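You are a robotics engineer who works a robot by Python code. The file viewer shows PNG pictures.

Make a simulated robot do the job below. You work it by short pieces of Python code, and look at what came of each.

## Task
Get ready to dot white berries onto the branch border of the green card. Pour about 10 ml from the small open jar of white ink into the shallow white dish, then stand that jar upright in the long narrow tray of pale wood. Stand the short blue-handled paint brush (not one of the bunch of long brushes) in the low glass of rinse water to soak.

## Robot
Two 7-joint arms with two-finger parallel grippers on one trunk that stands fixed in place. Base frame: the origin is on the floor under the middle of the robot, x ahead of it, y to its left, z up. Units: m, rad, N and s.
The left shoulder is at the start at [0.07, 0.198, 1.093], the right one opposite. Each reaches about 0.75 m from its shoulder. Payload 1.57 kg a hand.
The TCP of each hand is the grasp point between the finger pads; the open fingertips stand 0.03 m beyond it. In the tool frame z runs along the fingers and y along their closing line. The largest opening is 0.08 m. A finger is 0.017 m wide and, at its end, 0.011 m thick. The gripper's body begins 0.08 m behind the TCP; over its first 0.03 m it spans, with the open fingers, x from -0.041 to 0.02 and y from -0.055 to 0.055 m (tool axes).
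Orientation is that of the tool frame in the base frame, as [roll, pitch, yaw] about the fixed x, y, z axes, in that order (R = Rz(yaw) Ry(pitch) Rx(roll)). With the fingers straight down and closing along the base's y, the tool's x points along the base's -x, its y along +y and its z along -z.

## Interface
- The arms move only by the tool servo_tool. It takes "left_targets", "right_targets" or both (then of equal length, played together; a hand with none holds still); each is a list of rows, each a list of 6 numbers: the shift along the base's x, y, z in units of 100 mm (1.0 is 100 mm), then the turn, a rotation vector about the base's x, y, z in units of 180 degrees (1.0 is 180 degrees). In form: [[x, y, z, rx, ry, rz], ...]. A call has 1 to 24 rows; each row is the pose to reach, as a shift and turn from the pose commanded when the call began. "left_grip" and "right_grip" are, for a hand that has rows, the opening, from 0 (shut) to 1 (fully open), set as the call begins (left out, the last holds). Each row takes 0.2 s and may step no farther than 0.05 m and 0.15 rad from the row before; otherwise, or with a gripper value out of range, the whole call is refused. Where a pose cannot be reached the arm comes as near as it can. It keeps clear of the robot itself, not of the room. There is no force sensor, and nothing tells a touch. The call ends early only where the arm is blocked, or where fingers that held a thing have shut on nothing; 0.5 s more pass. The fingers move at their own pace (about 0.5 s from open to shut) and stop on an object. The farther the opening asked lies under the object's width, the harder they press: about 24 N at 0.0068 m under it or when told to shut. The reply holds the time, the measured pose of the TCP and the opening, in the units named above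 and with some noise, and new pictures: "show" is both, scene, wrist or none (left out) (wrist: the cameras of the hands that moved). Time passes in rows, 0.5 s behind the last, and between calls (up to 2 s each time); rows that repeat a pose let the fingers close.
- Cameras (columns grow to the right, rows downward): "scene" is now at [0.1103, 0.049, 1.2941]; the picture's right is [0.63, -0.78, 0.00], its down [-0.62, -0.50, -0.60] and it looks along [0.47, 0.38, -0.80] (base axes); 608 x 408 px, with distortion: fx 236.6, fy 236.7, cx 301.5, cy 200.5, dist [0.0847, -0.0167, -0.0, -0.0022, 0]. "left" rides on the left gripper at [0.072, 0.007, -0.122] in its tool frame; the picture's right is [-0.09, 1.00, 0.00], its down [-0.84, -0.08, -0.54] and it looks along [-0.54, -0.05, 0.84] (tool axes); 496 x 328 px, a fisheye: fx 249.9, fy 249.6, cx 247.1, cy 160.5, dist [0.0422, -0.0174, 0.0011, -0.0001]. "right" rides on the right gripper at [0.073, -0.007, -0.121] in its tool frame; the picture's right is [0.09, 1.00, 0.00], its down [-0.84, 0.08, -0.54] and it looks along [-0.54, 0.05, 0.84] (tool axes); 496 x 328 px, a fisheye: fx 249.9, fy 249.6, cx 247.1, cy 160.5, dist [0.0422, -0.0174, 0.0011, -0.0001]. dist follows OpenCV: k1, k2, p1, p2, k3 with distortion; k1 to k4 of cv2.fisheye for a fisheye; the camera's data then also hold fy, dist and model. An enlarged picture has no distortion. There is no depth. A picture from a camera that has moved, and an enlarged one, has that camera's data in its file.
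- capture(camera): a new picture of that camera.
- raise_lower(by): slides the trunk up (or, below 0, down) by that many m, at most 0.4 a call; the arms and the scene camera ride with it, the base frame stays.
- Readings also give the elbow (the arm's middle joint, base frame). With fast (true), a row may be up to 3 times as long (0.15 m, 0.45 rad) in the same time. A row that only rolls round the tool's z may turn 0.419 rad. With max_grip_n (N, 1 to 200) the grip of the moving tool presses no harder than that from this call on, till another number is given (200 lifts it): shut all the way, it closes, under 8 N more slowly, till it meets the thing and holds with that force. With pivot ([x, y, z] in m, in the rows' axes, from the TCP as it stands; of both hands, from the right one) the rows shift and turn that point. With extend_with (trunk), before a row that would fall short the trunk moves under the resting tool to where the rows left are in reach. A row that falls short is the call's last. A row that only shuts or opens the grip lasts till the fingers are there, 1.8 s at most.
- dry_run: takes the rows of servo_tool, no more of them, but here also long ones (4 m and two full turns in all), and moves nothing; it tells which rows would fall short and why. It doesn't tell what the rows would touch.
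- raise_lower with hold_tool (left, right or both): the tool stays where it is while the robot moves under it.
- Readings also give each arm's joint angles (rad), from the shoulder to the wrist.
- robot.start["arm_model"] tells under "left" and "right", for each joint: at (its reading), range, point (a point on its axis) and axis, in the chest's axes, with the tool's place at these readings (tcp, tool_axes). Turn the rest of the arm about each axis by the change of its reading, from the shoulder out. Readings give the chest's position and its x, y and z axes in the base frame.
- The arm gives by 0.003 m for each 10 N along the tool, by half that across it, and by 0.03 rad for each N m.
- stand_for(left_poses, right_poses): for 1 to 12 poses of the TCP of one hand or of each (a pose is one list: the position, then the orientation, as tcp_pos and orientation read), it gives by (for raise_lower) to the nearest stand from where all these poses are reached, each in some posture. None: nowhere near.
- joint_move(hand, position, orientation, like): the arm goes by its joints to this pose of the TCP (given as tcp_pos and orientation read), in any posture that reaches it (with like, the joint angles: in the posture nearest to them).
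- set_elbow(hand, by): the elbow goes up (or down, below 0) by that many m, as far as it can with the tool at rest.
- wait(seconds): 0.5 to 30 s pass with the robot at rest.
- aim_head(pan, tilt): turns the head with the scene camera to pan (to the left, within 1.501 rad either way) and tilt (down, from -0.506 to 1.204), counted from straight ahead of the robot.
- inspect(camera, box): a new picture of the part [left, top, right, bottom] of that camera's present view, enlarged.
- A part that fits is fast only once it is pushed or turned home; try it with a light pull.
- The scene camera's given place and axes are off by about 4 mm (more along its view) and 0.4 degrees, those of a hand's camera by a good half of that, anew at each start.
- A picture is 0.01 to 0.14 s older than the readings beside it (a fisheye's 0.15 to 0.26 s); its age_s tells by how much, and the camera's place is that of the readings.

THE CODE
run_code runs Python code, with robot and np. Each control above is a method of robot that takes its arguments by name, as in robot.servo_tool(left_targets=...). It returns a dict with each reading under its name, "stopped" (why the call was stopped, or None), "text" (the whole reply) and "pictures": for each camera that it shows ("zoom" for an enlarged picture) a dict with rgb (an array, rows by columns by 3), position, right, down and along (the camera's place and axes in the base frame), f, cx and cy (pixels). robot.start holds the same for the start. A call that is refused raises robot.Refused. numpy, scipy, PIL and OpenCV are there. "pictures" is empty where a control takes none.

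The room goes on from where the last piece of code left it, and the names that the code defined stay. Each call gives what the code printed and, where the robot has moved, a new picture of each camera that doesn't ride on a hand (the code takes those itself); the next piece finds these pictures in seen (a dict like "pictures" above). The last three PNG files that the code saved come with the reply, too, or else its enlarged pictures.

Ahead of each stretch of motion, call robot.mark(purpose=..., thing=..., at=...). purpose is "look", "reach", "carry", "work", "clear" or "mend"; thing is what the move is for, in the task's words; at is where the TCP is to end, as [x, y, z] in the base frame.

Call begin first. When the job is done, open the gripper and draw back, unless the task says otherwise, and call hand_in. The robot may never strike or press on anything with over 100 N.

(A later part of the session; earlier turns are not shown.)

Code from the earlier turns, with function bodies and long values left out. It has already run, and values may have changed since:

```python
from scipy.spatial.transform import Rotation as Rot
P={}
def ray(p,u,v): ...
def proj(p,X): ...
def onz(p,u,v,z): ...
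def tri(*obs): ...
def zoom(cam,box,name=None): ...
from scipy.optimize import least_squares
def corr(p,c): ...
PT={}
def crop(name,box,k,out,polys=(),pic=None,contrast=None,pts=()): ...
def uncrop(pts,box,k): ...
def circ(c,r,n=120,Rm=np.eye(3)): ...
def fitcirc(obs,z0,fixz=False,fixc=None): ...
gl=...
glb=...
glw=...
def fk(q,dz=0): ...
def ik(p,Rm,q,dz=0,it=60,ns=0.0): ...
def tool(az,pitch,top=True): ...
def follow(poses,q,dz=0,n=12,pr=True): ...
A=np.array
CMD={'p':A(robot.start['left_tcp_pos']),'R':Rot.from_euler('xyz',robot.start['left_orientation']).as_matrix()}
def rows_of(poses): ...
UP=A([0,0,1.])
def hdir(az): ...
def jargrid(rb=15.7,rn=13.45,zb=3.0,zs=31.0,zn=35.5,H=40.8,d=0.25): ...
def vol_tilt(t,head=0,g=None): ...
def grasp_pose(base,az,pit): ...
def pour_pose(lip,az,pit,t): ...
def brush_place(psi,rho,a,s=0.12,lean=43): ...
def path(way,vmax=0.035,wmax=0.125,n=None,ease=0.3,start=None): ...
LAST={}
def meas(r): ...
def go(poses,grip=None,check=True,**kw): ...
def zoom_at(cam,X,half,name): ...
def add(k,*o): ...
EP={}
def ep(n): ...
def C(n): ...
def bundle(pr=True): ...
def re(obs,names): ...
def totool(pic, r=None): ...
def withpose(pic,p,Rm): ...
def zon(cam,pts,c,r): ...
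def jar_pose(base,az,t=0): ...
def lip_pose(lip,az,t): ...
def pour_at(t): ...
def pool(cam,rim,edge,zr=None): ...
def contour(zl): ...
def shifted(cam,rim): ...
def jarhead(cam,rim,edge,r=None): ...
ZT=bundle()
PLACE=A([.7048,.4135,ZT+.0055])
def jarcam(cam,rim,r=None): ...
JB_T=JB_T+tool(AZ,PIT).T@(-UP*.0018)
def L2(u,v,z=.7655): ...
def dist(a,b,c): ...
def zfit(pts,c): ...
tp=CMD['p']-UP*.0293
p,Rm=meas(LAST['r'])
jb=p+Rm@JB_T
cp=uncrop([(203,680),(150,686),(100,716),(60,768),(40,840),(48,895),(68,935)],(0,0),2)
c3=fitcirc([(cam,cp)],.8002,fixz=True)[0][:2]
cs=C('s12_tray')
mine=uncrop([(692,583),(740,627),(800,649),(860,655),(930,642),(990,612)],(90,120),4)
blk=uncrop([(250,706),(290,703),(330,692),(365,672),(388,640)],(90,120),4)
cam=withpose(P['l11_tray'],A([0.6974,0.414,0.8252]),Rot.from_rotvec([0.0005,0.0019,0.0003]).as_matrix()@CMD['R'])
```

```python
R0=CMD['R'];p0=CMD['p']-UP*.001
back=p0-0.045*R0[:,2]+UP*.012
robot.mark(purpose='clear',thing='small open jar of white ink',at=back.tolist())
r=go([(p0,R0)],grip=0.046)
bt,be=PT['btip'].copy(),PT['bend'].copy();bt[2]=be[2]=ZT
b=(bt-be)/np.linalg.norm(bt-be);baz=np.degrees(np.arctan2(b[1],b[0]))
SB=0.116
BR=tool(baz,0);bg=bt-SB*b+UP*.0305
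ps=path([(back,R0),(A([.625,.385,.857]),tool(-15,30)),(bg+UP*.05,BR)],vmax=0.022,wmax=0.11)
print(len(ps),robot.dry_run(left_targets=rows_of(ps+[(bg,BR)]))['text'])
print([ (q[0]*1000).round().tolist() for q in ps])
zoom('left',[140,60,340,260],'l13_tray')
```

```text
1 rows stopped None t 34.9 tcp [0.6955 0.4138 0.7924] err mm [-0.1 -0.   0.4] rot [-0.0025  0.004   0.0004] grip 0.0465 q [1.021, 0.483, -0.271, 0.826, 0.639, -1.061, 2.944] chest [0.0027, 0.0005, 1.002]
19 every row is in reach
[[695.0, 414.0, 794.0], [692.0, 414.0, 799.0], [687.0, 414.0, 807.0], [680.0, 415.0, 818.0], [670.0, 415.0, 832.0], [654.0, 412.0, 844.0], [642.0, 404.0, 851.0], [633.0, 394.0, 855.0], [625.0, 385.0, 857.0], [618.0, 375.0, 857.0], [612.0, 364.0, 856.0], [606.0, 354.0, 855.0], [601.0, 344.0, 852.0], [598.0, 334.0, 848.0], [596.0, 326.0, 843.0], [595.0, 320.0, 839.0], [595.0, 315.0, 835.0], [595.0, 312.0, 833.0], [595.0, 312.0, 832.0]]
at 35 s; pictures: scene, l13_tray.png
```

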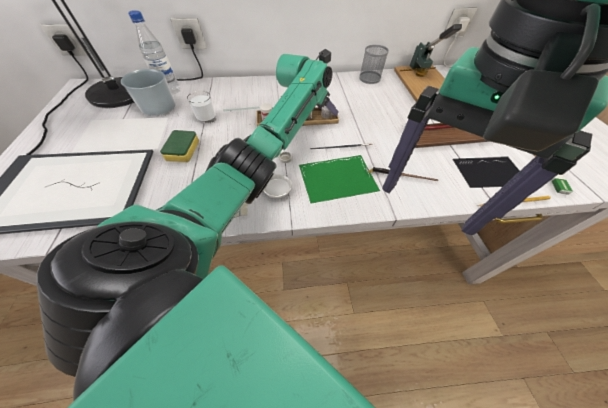

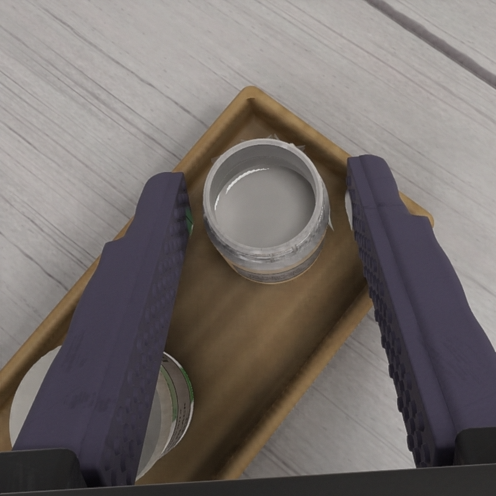

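```python
zoom('left',[195,105,300,185],'l13_pad')
r=go(path([(back,R0)],vmax=0.02))
robot.mark(purpose='reach',thing='short blue-handled paint brush',at=bg.tolist())
r=go(path([(A([.625,.385,.852]),tool(-15,30)),(bg+UP*.045,BR)],vmax=0.025,wmax=0.125))
P['l14']=robot.capture(camera='left')['pictures']['left']
crop('l14',(0,0,496,328),3,'a',polys=[(A([PT[k] for k in ['bend','btip','bfer','card1','card3']]),'red')])
zoom_at('scene',PLACE+UP*.03-0.05*b,42,'s14_tray')
```

```text
4 rows stopped None t 36.2 tcp [0.663  0.4153 0.838 ] err mm [-1.3  0.4  1.6] rot [-0.0047  0.0031  0.0023] grip 0.0465 q [0.913, 0.433, -0.002, 1.136, 0.466, -1.326, 2.932] chest [0.0027, 0.0009, 1.0022]
14 rows stopped None t 39.3 tcp [0.5947 0.3108 0.8288] err mm [-0.1 -0.8  1.4] rot [-0.0004  0.0004 -0.0043] grip 0.0465 q [1.309, 0.265, -0.419, 0.682, 0.506, -1.922, 2.379] chest [0.0022, 0.0005, 1.0033]
at 39 s; pictures: scene, l13_pad.png, a.png, s14_tray.png
```

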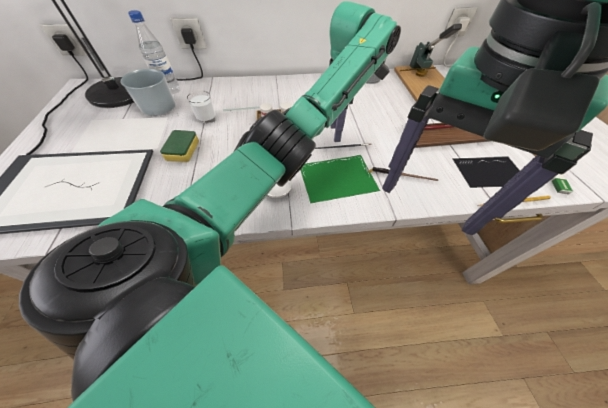

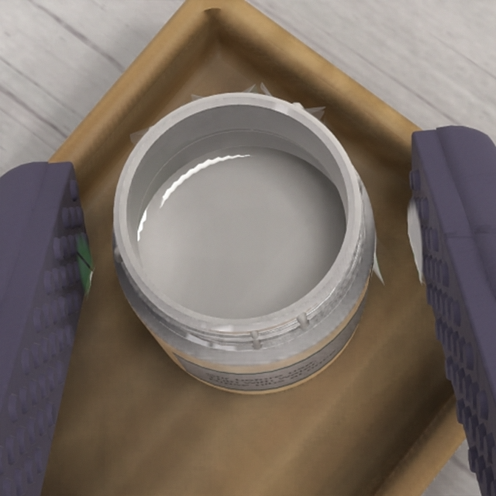

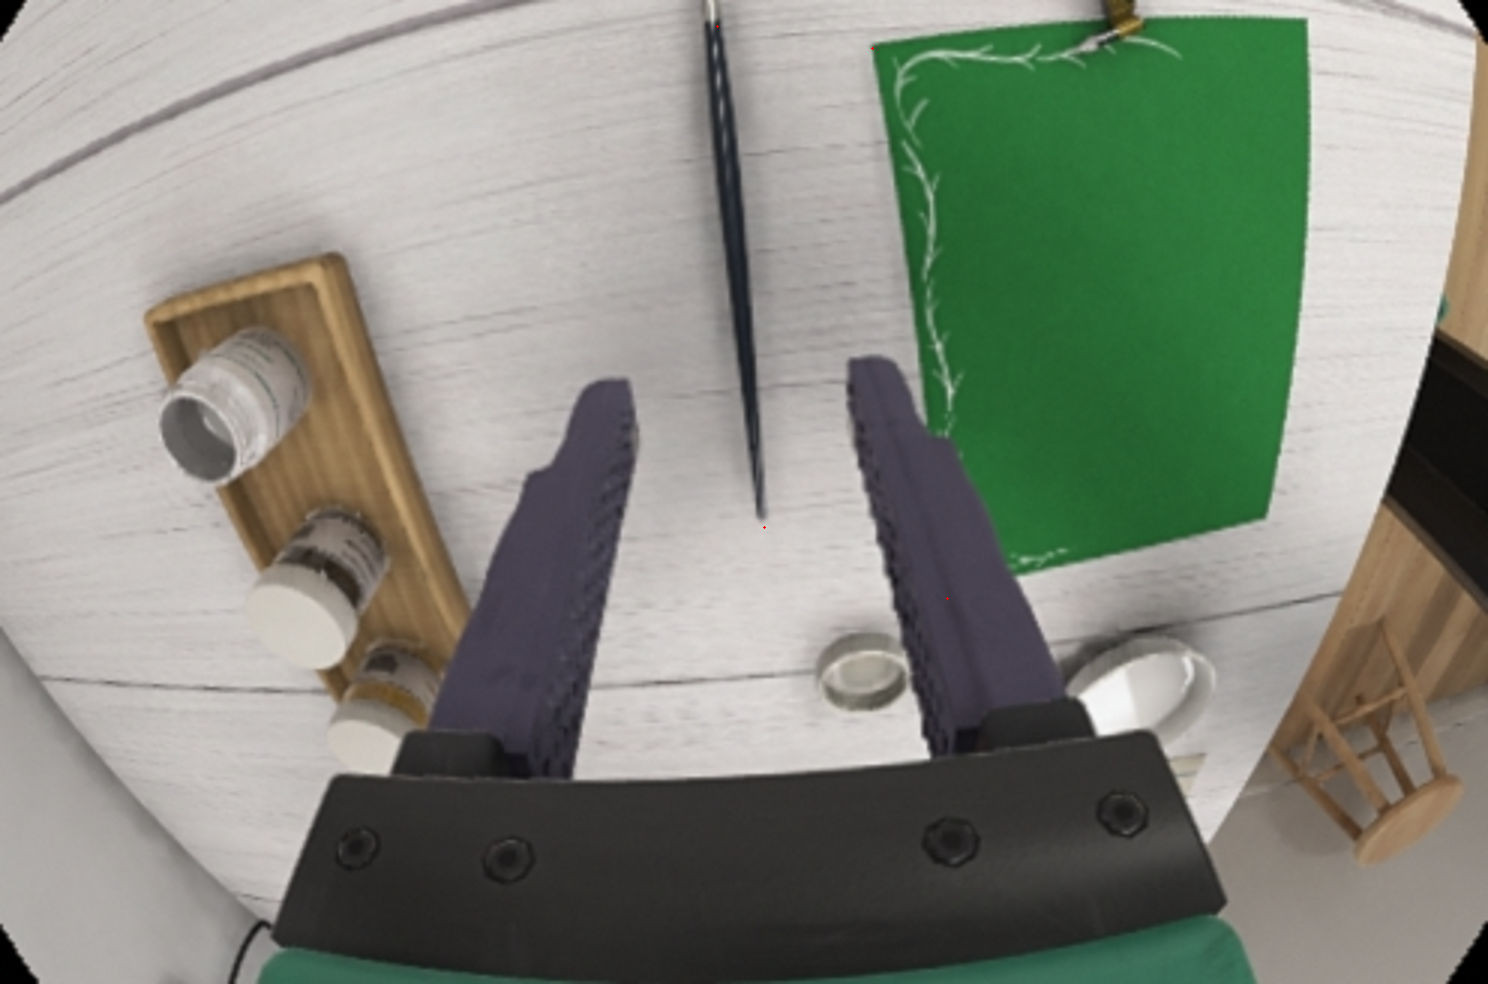

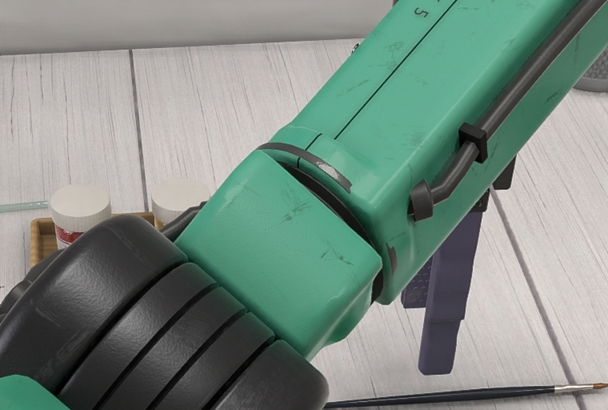

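```python
zoom('left',[190,0,330,185],'l14_br')
zoom('left',[280,0,450,190],'l14_card')
zoom('left',[30,70,150,190],'l14_tray')
crop('l14_br',(0,0,496,496),2,'a');crop('l14_card',(0,0,496,496),2,'b');crop('l14_tray',(0,0,496,496),2,'c')
```

```text
at 39 s; pictures: a.png, b.png, c.png
```

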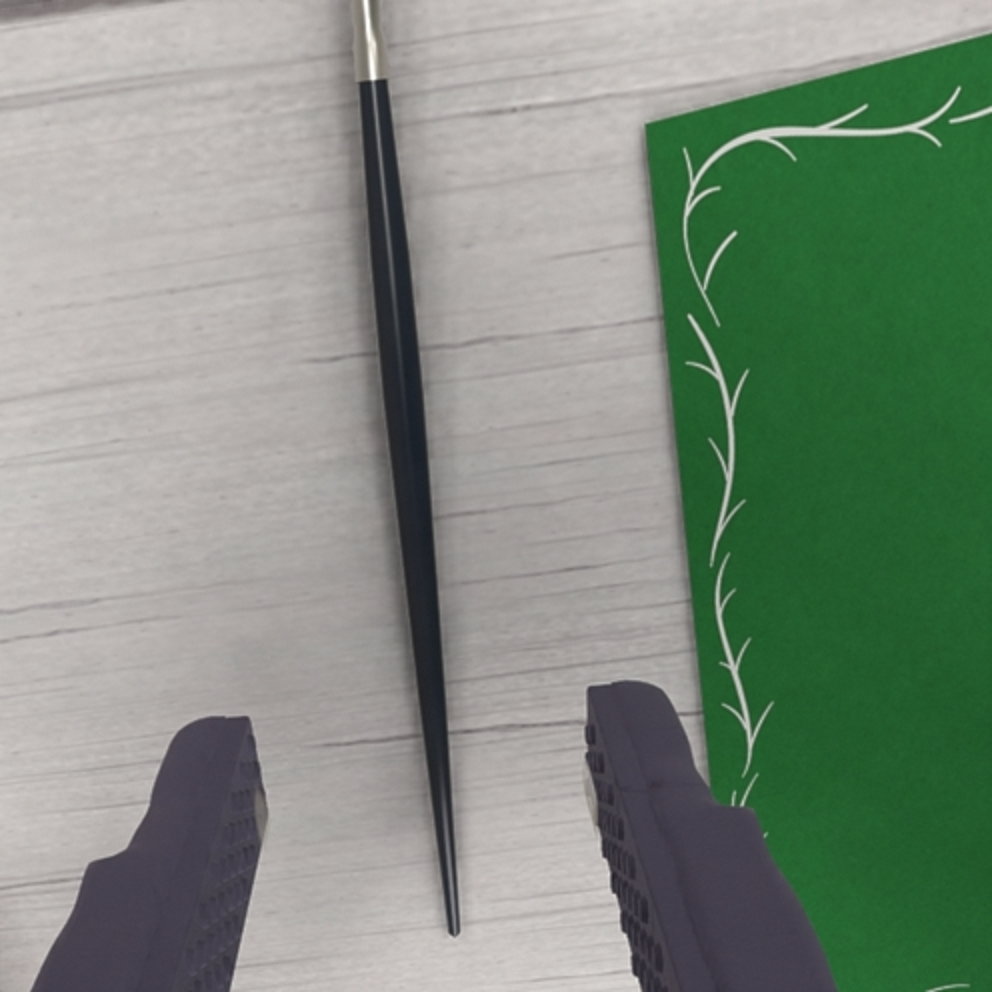

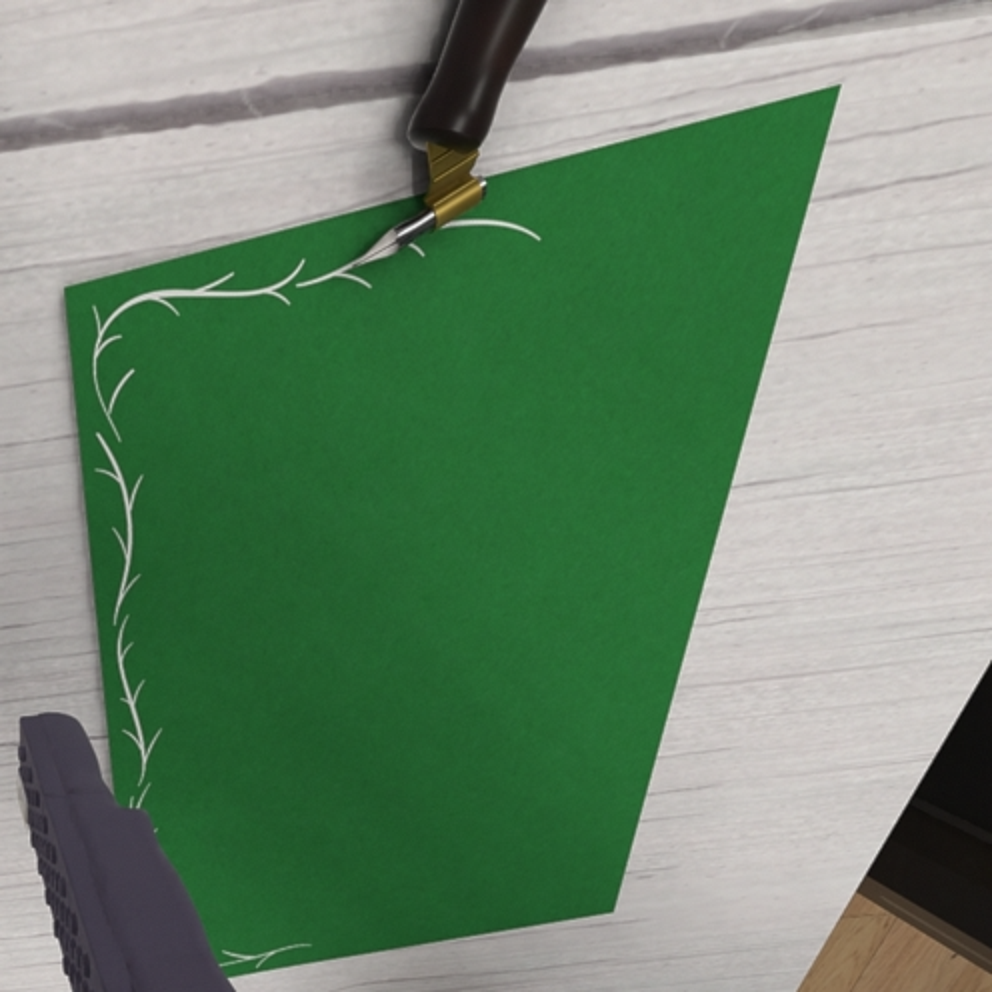

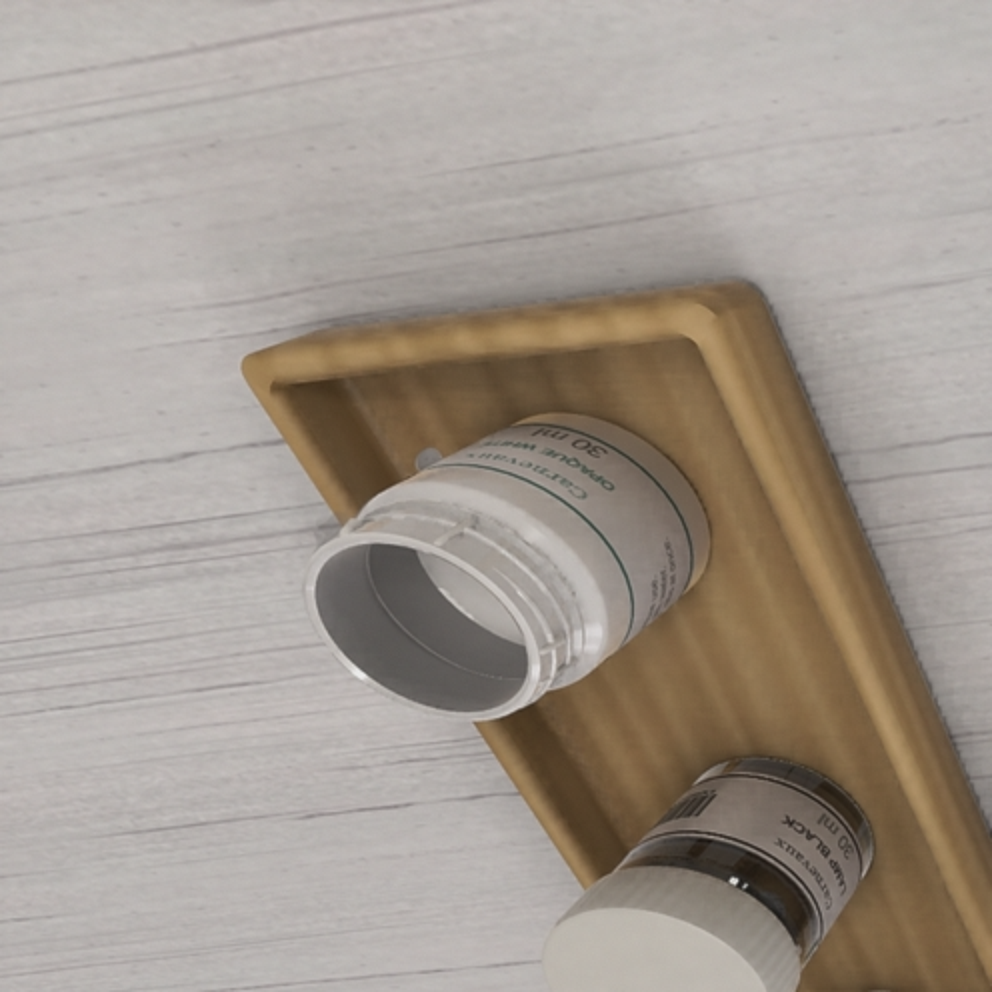

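```python
def U(u,v): return tuple(uncrop([(u,v)],(0,0),2)[0])
add('card3',('l14_br',*U(645,124)),('l14_card',*U(64,288)));add('card4',('l14_card',*U(841,84)));add('card2',('l14_card',*U(614,911)))
add('bend',('l14_br',*U(454,936)));add('bfer',('l14_br',*U(373,81)))
ZT=bundle()
print(EP['l14'])
print('card',np.linalg.norm(PT['card3']-PT['card4']),np.linalg.norm(PT['card2']-PT['card4']))
cam=C('l14_br');ct=totool(P['l14_br'])
Rc=np.stack([cam[k] for k in ['right','down','along']],1);Rt=np.stack([ct[k] for k in ['right','down','along']],1)
Rv=Rc@Rt.T;pv=cam['position']-Rv@ct['position'];print('tcp by vision',pv,Rot.from_matrix(Rv@BR.T).as_rotvec())
for v,u1,u2 in [(82,360,387),(200,367,401),(300,375,415),(400,385,426),(500,397,434),(600,409,439),(700,421,446),(800,433,452),(925,447,460)]:
    z=ZT+np.interp(v,[82,500,925],[.004,.003,.0015])
    a1,a2=onz(cam,*U(u1,v),z),onz(cam,*U(u2,v),z);m=(a1+a2)/2
    print(v,'s',round(np.linalg.norm((m-PT['btip'])[:2])*1000),'d',round(np.linalg.norm(a1-a2)*1000,1),'tool',(Rv.T@(m-pv)).round(4))
for uv in [(248,716),(588,687)]:
    o,d=ray(ct,*U(*uv));print((o+d*(0.03-o[2])/d[2]).round(4))
```

```text
cost 33.28911431461047 215 table 0.7509945847578512 0.0010160233429463905
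card1 [0.4762 0.3461 0.7511] [0.0007 0.0006 0.001 ]
card2 [0.392  0.2409 0.7508] [0.0006 0.0006 0.001 ]
card3 [0.6175 0.2325 0.7512] [0.0008 0.0007 0.001 ]
cloth [0.272  0.3341 0.7544] [0.0006 0.0006 0.0011]
bend [0.5477 0.3616 0.7507] [0.0007 0.0006 0.0011]
btip [0.6762 0.2277 0.7546] [0.0012 0.0008 0.0012]
bfer [0.6511 0.2527 0.7546] [0.0009 0.0007 0.0011]
rod [0.5137 0.6977 0.7529] [0.0015 0.0016 0.002 ]
sp1 [0.5295 0.6795 0.751 ] [0.0011 0.001  0.0011]
sp2 [0.4047 0.7837 0.751 ] [0.0011 0.0013 0.0011]
sp3 [0.5202 0.5788 0.751 ] [0.001  0.0011 0.0011]
cap1 [0.5693 0.5488 0.7998] [0.0011 0.001  0.0014]
cap2 [0.6132 0.505  0.7993] [0.0012 0.0009 0.0014]
cap3 [0.6565 0.4605 0.7997] [0.0013 0.0009 0.0015]
trayA [0.7023 0.3661 0.7649] [0.0017 0.0009 0.0017]
trayB [0.7552 0.4162 0.7624] [0.002  0.001  0.0019]
card4 [0.533  0.128  0.7509] [0.0008 0.0008 0.001 ]
{'s': array([ 0.0002, -0.0047, -0.0072, -0.0011,  0.0086,  0.0022]), 'l': array([-0.0026, -0.0019, -0.0003, -0.0006,  0.0073,  0.0018]), 'r': array([-0.0014,  0.0012,  0.0009, -0.004 ,  0.0011, -0.    ])}
[-0.00002065  0.00034708 -0.0005872  -0.00033082  0.00100088 -0.00039674]
card 0.13441265351332837 0.18065088144875302
tcp by vision [0.59514838 0.3115924  0.8272107 ] [ 0.00061859 -0.00018673 -0.00545985]
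82 s 35 d 3.8 tool [0.0811 0.     0.0722]
200 s 50 d 5.0 tool [ 0.0669 -0.0001  0.0725]
300 s 63 d 6.1 tool [0.0537 0.0002 0.0727]
400 s 77 d 6.5 tool [0.0393 0.0004 0.073 ]
500 s 93 d 6.2 tool [0.0235 0.0005 0.0732]
600 s 110 d 5.3 tool [0.0062 0.0004 0.0736]
700 s 130 d 4.6 tool [-0.0131  0.0005  0.0739]
800 s 151 d 3.7 tool [-0.0344  0.0004  0.0743]
925 s 181 d 2.7 tool [-0.0647  0.0003  0.0747]
[ 0.0065 -0.0255  0.03  ]
[0.0065 0.0235 0.03  ]
at 39 s; pictures: none, as the robot has not moved
```

```python
bg=CMD['p']-UP*.0472+BR[:,1]*.0008+BR[:,0]*.003
robot.mark(purpose='reach',thing='short blue-handled paint brush',at=bg.tolist())
d=bg-CMD['p']
r=go([(CMD['p']+d*s,BR) for s in (.12,.4,.68,.88,.97,1)],grip=0.022)
zoom('left',[200,70,300,170],'l15_br')
zoom_at('scene',bg-UP*.02,20,'s15_br')
zoom_at('right',bg-UP*.02,20,'r15_br')
```

```text
6 rows stopped None t 41.3 tcp [0.5961 0.3098 0.7818] err mm [-0.2  0.9  1.6] rot [ 0.0018  0.0039 -0.0043] grip 0.0227 q [1.236, 0.255, -0.421, 0.656, 0.497, -1.827, 2.374] chest [0.0021, 0.0003, 1.0033]
at 41 s; pictures: scene, l15_br.png, s15_br.png, r15_br.png
```

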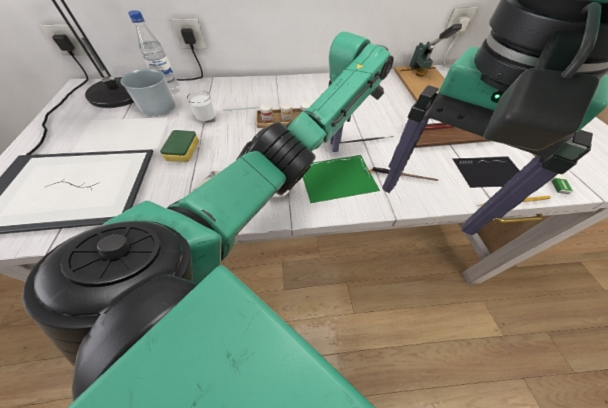

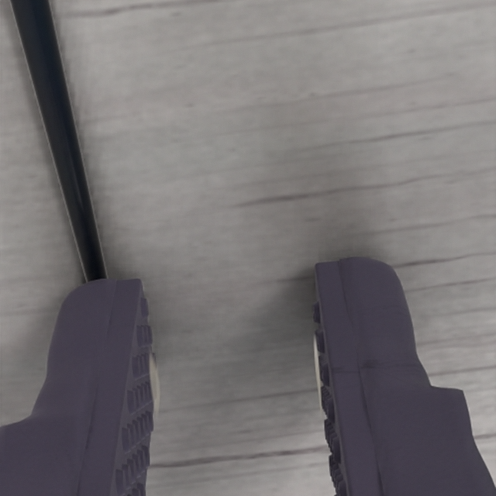

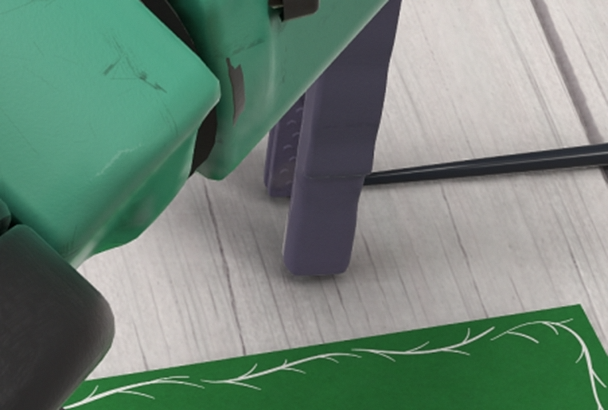

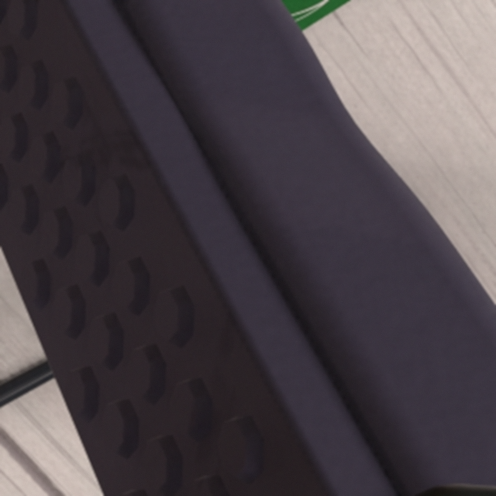

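```python
P['l15']=robot.capture(camera='left')['pictures']['left']
crop('l15',(0,0,496,328),3,'a',polys=[(A([PT[k] for k in ['bend','btip','bfer','card1','card3']]),'red')])
zoom('scene',[305,110,405,175],'s15_all')
crop('s15_all',(0,0,608,410),2,'b',polys=[(A([PT[k] for k in ['bend','btip','bfer','card1','card3']]),'red')])
P['r15']=robot.capture(camera='right')['pictures']['right']
crop('r15',(0,0,496,328),3,'c',polys=[(A([PT[k] for k in ['bend','btip','bfer','card1','card3']]),'red')])
print(LAST['r']['text'])
```

```text
t: 41.3
left_tcp_pos: [0.5961, 0.3098, 0.7818]
left_orientation: [3.14, 0.004, -0.81]
left_grip_width: 0.0227
left_joint angles: [1.236, 0.255, -0.421, 0.656, 0.497, -1.827, 2.374]
left_elbow: [0.3086, 0.2499, 0.9475]
right_tcp_pos: [0.3293, 0.0358, 1.0155]
right_orientation: [-3.139, 0.0, -3.141]
right_grip_width: 0.08
right_joint angles: [2.217, 0.298, -1.379, 1.798, 2.272, -1.761, 1.63]
right_elbow: [0.2656, -0.2457, 1.1537]
left joints allow a turn about the tool's z of: [5.585, -0.698]
trunk travel left (down, up): [-0.576, 0.364]
chest position: [0.0021, 0.0003, 1.0033]
chest axes: [[1.0, 0.0, -0.0029], [0.0, 1.0, -0.0006], [0.0029, 0.0006, 1.0]]
head pan, tilt: [0.681, 0.922]
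at 41 s; pictures: s15_all.png, b.png, c.png
```

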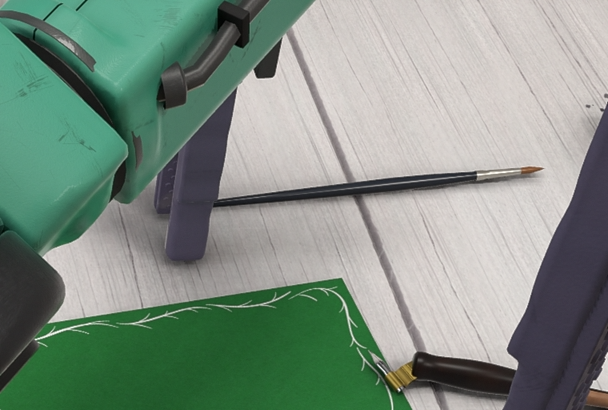

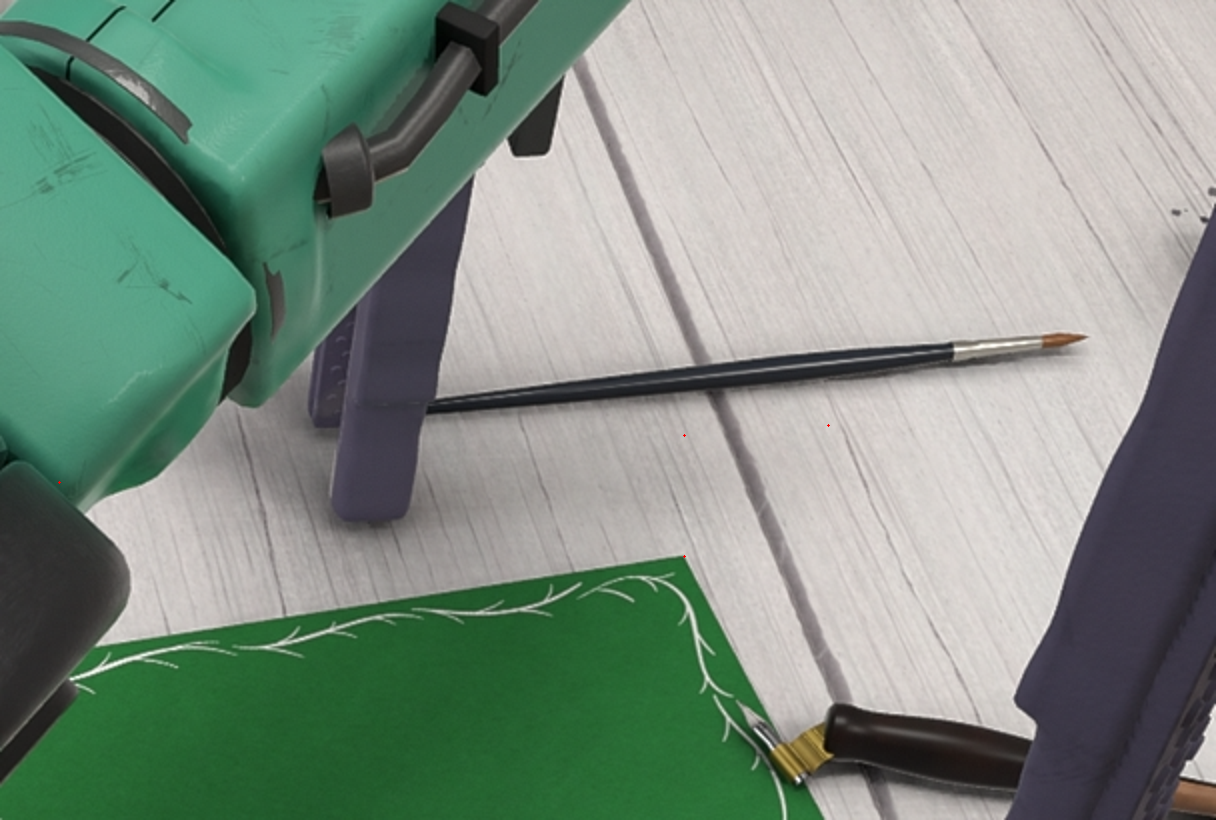

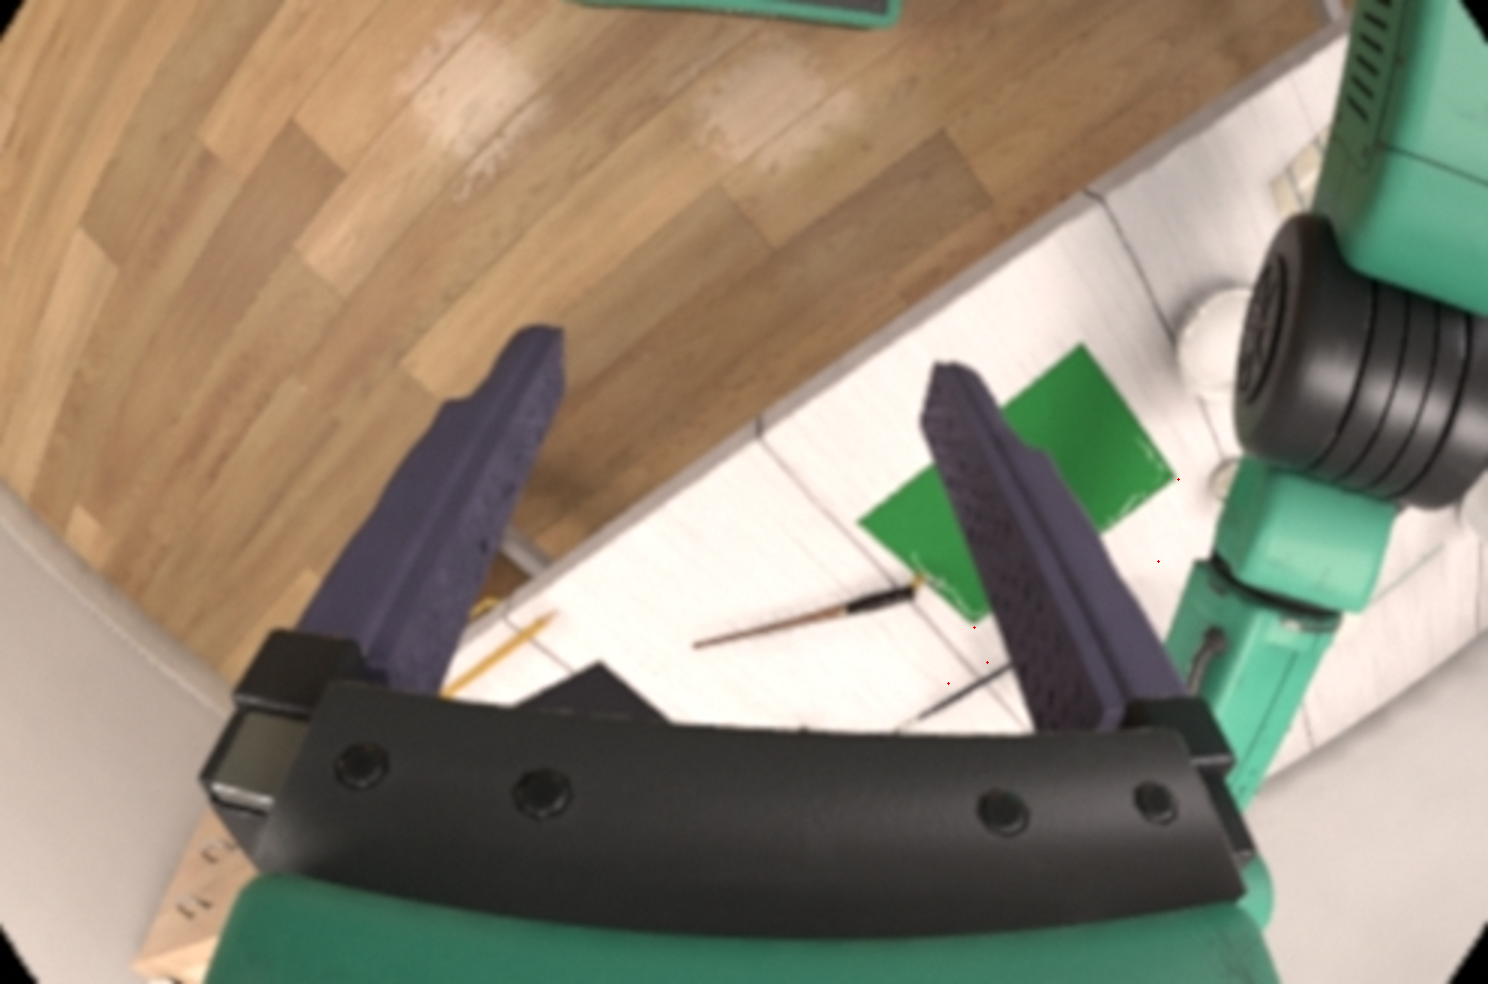

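```python
cs=C('s15_all')
print('card3 now',onz(cs,*U(684,556),.7512),PT['card3'])
nt=onz(cs,*U(1088,337),.7546);nf=onz(cs,*U(953,352),.7546);ne=onz(cs,*U(430,407),.7516)
nb=(nt-ne)*[1,1,0];nb/=np.linalg.norm(nb);Lb=np.linalg.norm(PT['btip']-PT['bend'])
nend=nt-Lb*nb
p,Rm=meas(LAST['r'])
print(nt,nf,ne,'az',np.degrees(np.arctan2(nb[1],nb[0])),'end',nend,'end in tool',Rm.T@(nend-p))
cam=withpose(P['l15_br'],p,Rm)
for v,u1,u2 in [(0,10,48),(100,36,68),(200,62,89),(275,82,105)]:
    a1,a2=onz(cam,u1,v,.753),onz(cam,u2,v,.753);m=(a1+a2)/2
    print(v,'s',round(np.linalg.norm((m-nt)[:2])*1000),'d',round(np.linalg.norm(a1-a2)*1000,1),m.round(4),'tool',(Rm.T@(m-p)).round(4))
crop('l15',(0,0,496,328),3,'a')
zoom('left',[20,30,200,210],'l15_tray')
```

```text
card3 now [0.61776395 0.23279627 0.7512    ] [0.61754614 0.23252015 0.75123165]
[0.74609886 0.19370122 0.7546    ] [0.71985252 0.21704214 0.7546    ] [0.62497605 0.30756645 0.7516    ] az -43.230990482168366 end [0.61088625 0.320812   0.7546    ] end in tool [ 0.00232802 -0.01834553  0.02716172]
0 s 143 d 4.6 [0.6425 0.2923 0.753 ] tool [ 0.0448 -0.0216  0.0286]
100 s 155 d 4.1 [0.6336 0.3007 0.753 ] tool [ 0.0326 -0.0209  0.0286]
200 s 169 d 3.6 [0.6237 0.3099 0.753 ] tool [ 0.0191 -0.0201  0.0287]
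275 s 180 d 3.2 [0.6156 0.3173 0.753 ] tool [ 0.0081 -0.0194  0.0287]
at 41 s; pictures: a.png, l15_tray.png
```

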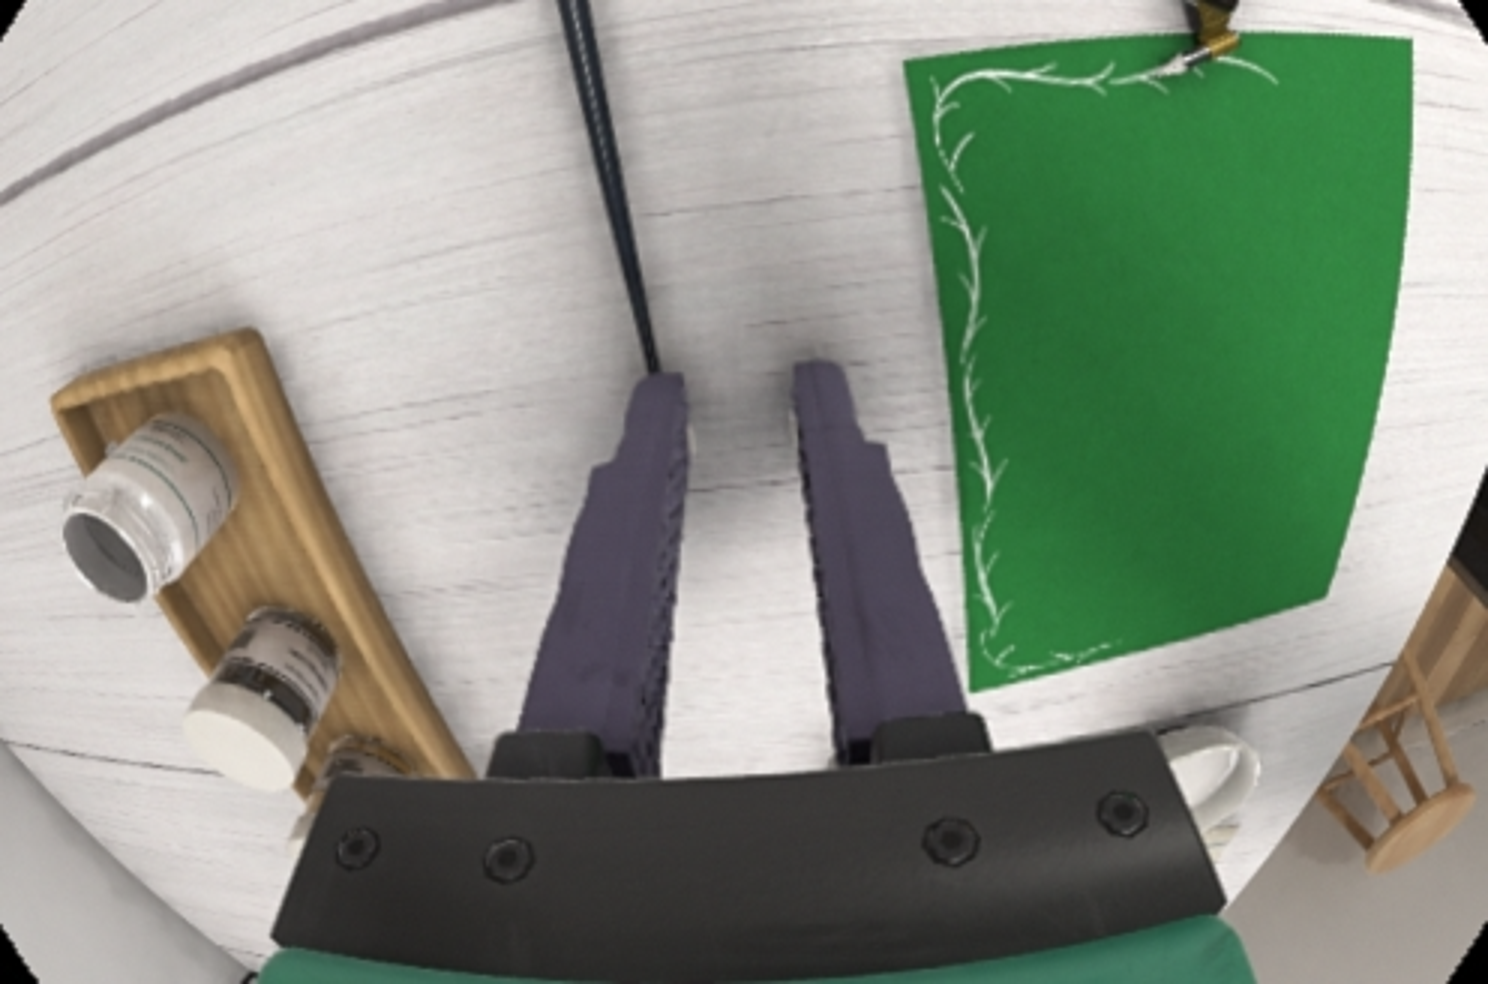

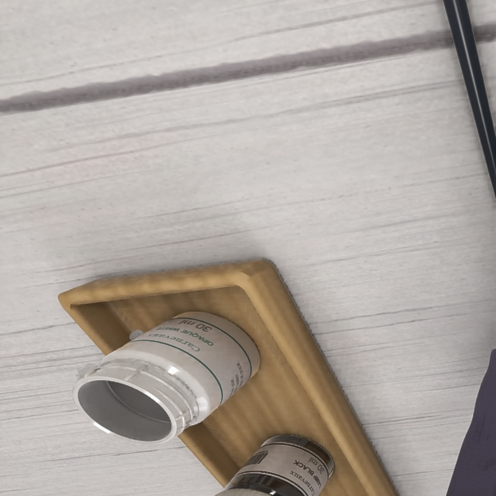

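```python
baz=-43.2;b=hdir(baz);SB=0.116
bpt=A([.6425,.2923,0])+b*(0.143-SB);print(bpt)
ZTAB=0.7503
def brush_grasp(a,lift=0):
    Rm=tool(baz,a);corner=A([-.0075,0,.0296])
    return bpt+UP*(ZTAB+lift)-b*.001-Rm@corner,Rm
for a in (22,25,28,31):
    ps=[(CMD['p']+UP*.015,BR),brush_grasp(a,.022),brush_grasp(a)]
    w=ps[-1][0]-.21*ps[-1][1][:,2]
    print(a,np.linalg.norm(w-[.07,.198,1.003]).round(3),robot.dry_run(left_targets=rows_of(ps))['text'][:150])
GL=fitcirc(re(gl,['s_glass','l_glass']),0.82);GB=fitcirc(re(glb,['s_glass','l_glass']),0.755);GW=fitcirc(re(glw,['s_glass','l_glass']),0.76);print(GL,GB,GW)
GLC=A([*GW[0][:2],0])
a=28
for psi in (115,130,145,160,175):
    for rho in (-35,-45,-55):
        p2,R2=brush_place(psi,rho,a);w=p2-0.21*R2[:,2];d=np.linalg.norm(w-[.07,.198,1.003])
        ps=[(CMD['p']+UP*.015,BR),brush_grasp(a,.022),brush_grasp(a),brush_grasp(a,.04),(p2+UP*.09,R2),(p2,R2)]
        print(psi,rho,d.round(3),'z',R2[:,2].round(2),'y',R2[2,1].round(2),'cam',(p2+R2@[.072,0,-.122]).round(3),'rot',np.degrees(Rot.from_matrix(R2@ps[2][1].T).magnitude()).round(),robot.dry_run(left_targets=rows_of(ps))['text'][:90])
```

```text
[0.66218215 0.27381723 0.        ]
22 0.548 every row is in reach
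25 0.542 every row is in reach
28 0.537 every row is in reach
31 0.532 every row is in reach
(array([0.45356017, 0.70529434, 0.82182044, 0.0336969 ]), np.float64(0.001039377156212374)) (array([0.4549255 , 0.70767051, 0.75112643, 0.02951372]), np.float64(0.000177573741883047)) (array([0.45448111, 0.70686937, 0.76025672, 0.02961508]), np.float64(0.00028485499946737905))
115 -35 0.54 z [ 0.37  0.4  -0.84] y -0.39 cam [0.385 0.632 0.947] rot 67.0 left hand would fall short: row 5 (row 5: the arm is stretched; short by 0.014 m and 0.017
115 -45 0.527 z [ 0.51  0.39 -0.77] y -0.48 cam [0.359 0.635 0.934] rot 73.0 every row is in reach
115 -55 0.521 z [ 0.63  0.35 -0.69] y -0.56 cam [0.336 0.641 0.919] rot 80.0 every row is in reach
130 -35 0.525 z [ 0.25  0.49 -0.84] y -0.39 cam [0.407 0.616 0.947] rot 60.0 every row is in reach
130 -45 0.503 z [ 0.39  0.51 -0.77] y -0.48 cam [0.381 0.612 0.934] rot 66.0 every row is in reach
130 -55 0.487 z [ 0.52  0.5  -0.69] y -0.56 cam [0.357 0.613 0.919] rot 74.0 every row is in reach
145 -35 0.52 z [ 0.12  0.53 -0.84] y -0.39 cam [0.432 0.607 0.947] rot 56.0 every row is in reach
145 -45 0.49 z [ 0.25  0.59 -0.77] y -0.48 cam [0.408 0.597 0.934] rot 62.0 every row is in reach
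145 -55 0.467 z [ 0.37  0.62 -0.69] y -0.56 cam [0.384 0.591 0.919] rot 69.0 every row is in reach
160 -35 0.524 z [-0.02  0.55 -0.84] y -0.39 cam [0.459 0.604 0.947] rot 57.0 every row is in reach
160 -45 0.491 z [ 0.09  0.63 -0.77] y -0.48 cam [0.438 0.588 0.934] rot 61.0 every row is in reach
160 -55 0.461 z [ 0.2   0.7  -0.69] y -0.56 cam [0.417 0.576 0.919] rot 67.0 every row is in reach
175 -35 0.538 z [-0.16  0.52 -0.84] y -0.39 cam [0.485 0.609 0.947] rot 60.0 left hand would fall short: row 5 (row 5: the arm is stretched; short by 0.014 m and 0.035
175 -45 0.504 z [-0.08  0.63 -0.77] y -0.48 cam [0.47  0.588 0.934] rot 63.0 every row is in reach
175 -55 0.472 z [ 0.01  0.72 -0.69] y -0.56 cam [0.452 0.571 0.919] rot 68.0 every row is in reach
at 41 s; pictures: scene
```

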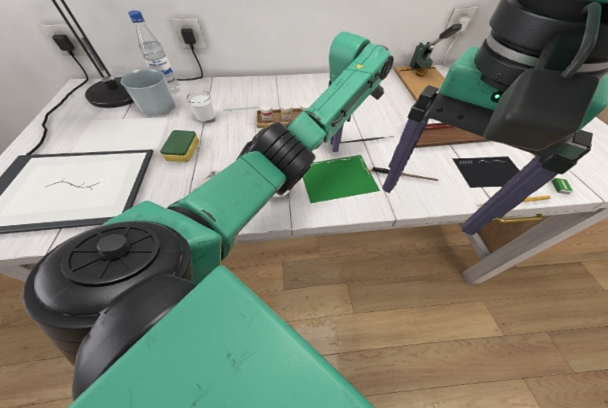

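```python
BA=25
bg,BR2=brush_grasp(BA)
robot.mark(purpose='mend',thing='short blue-handled paint brush',at=bg.tolist())
hv=brush_grasp(BA,.012)
mid=((CMD['p']+hv[0])/2*[1,1,0]+UP*.803,tool(-44.5,12))
r=go(path([(CMD['p']+UP*.012,BR),mid,hv],vmax=0.016,wmax=0.1))
P['l16']=robot.capture(camera='left')['pictures']['left']
crop('l16',(0,0,496,328),3,'a',polys=[(A([PT[k] for k in ['card1','card3','card4','card2']]+[nt,nf]),'red')])
zoom('left',[150,0,350,215],'l16_br');crop('l16_br',(0,0,496,496),2,'b')
zoom('scene',[315,115,405,175],'s16_all');crop('s16_all',(0,0,608,410),2,'c')
crop('l16',(0,0,496,328),3,'a',polys=[(A([PT[k] for k in ['card1','card3','card4','card2']]+[nt,nf]),'red')]);crop('l16_br',(0,0,496,496),2,'b');crop('s16_all',(0,0,608,410),2,'c')
```

```text
9 rows stopped None t 43.5 tcp [0.6566 0.2799 0.7936] err mm [-0.7  1.5  1.3] rot [ 0.0019  0.0041 -0.0027] grip 0.0227 q [1.234, 0.257, -0.236, 0.639, 0.634, -1.55, 2.356] chest [0.0022, 0.0006, 1.0033]
at 44 s; pictures: scene, a.png, b.png, c.png
```

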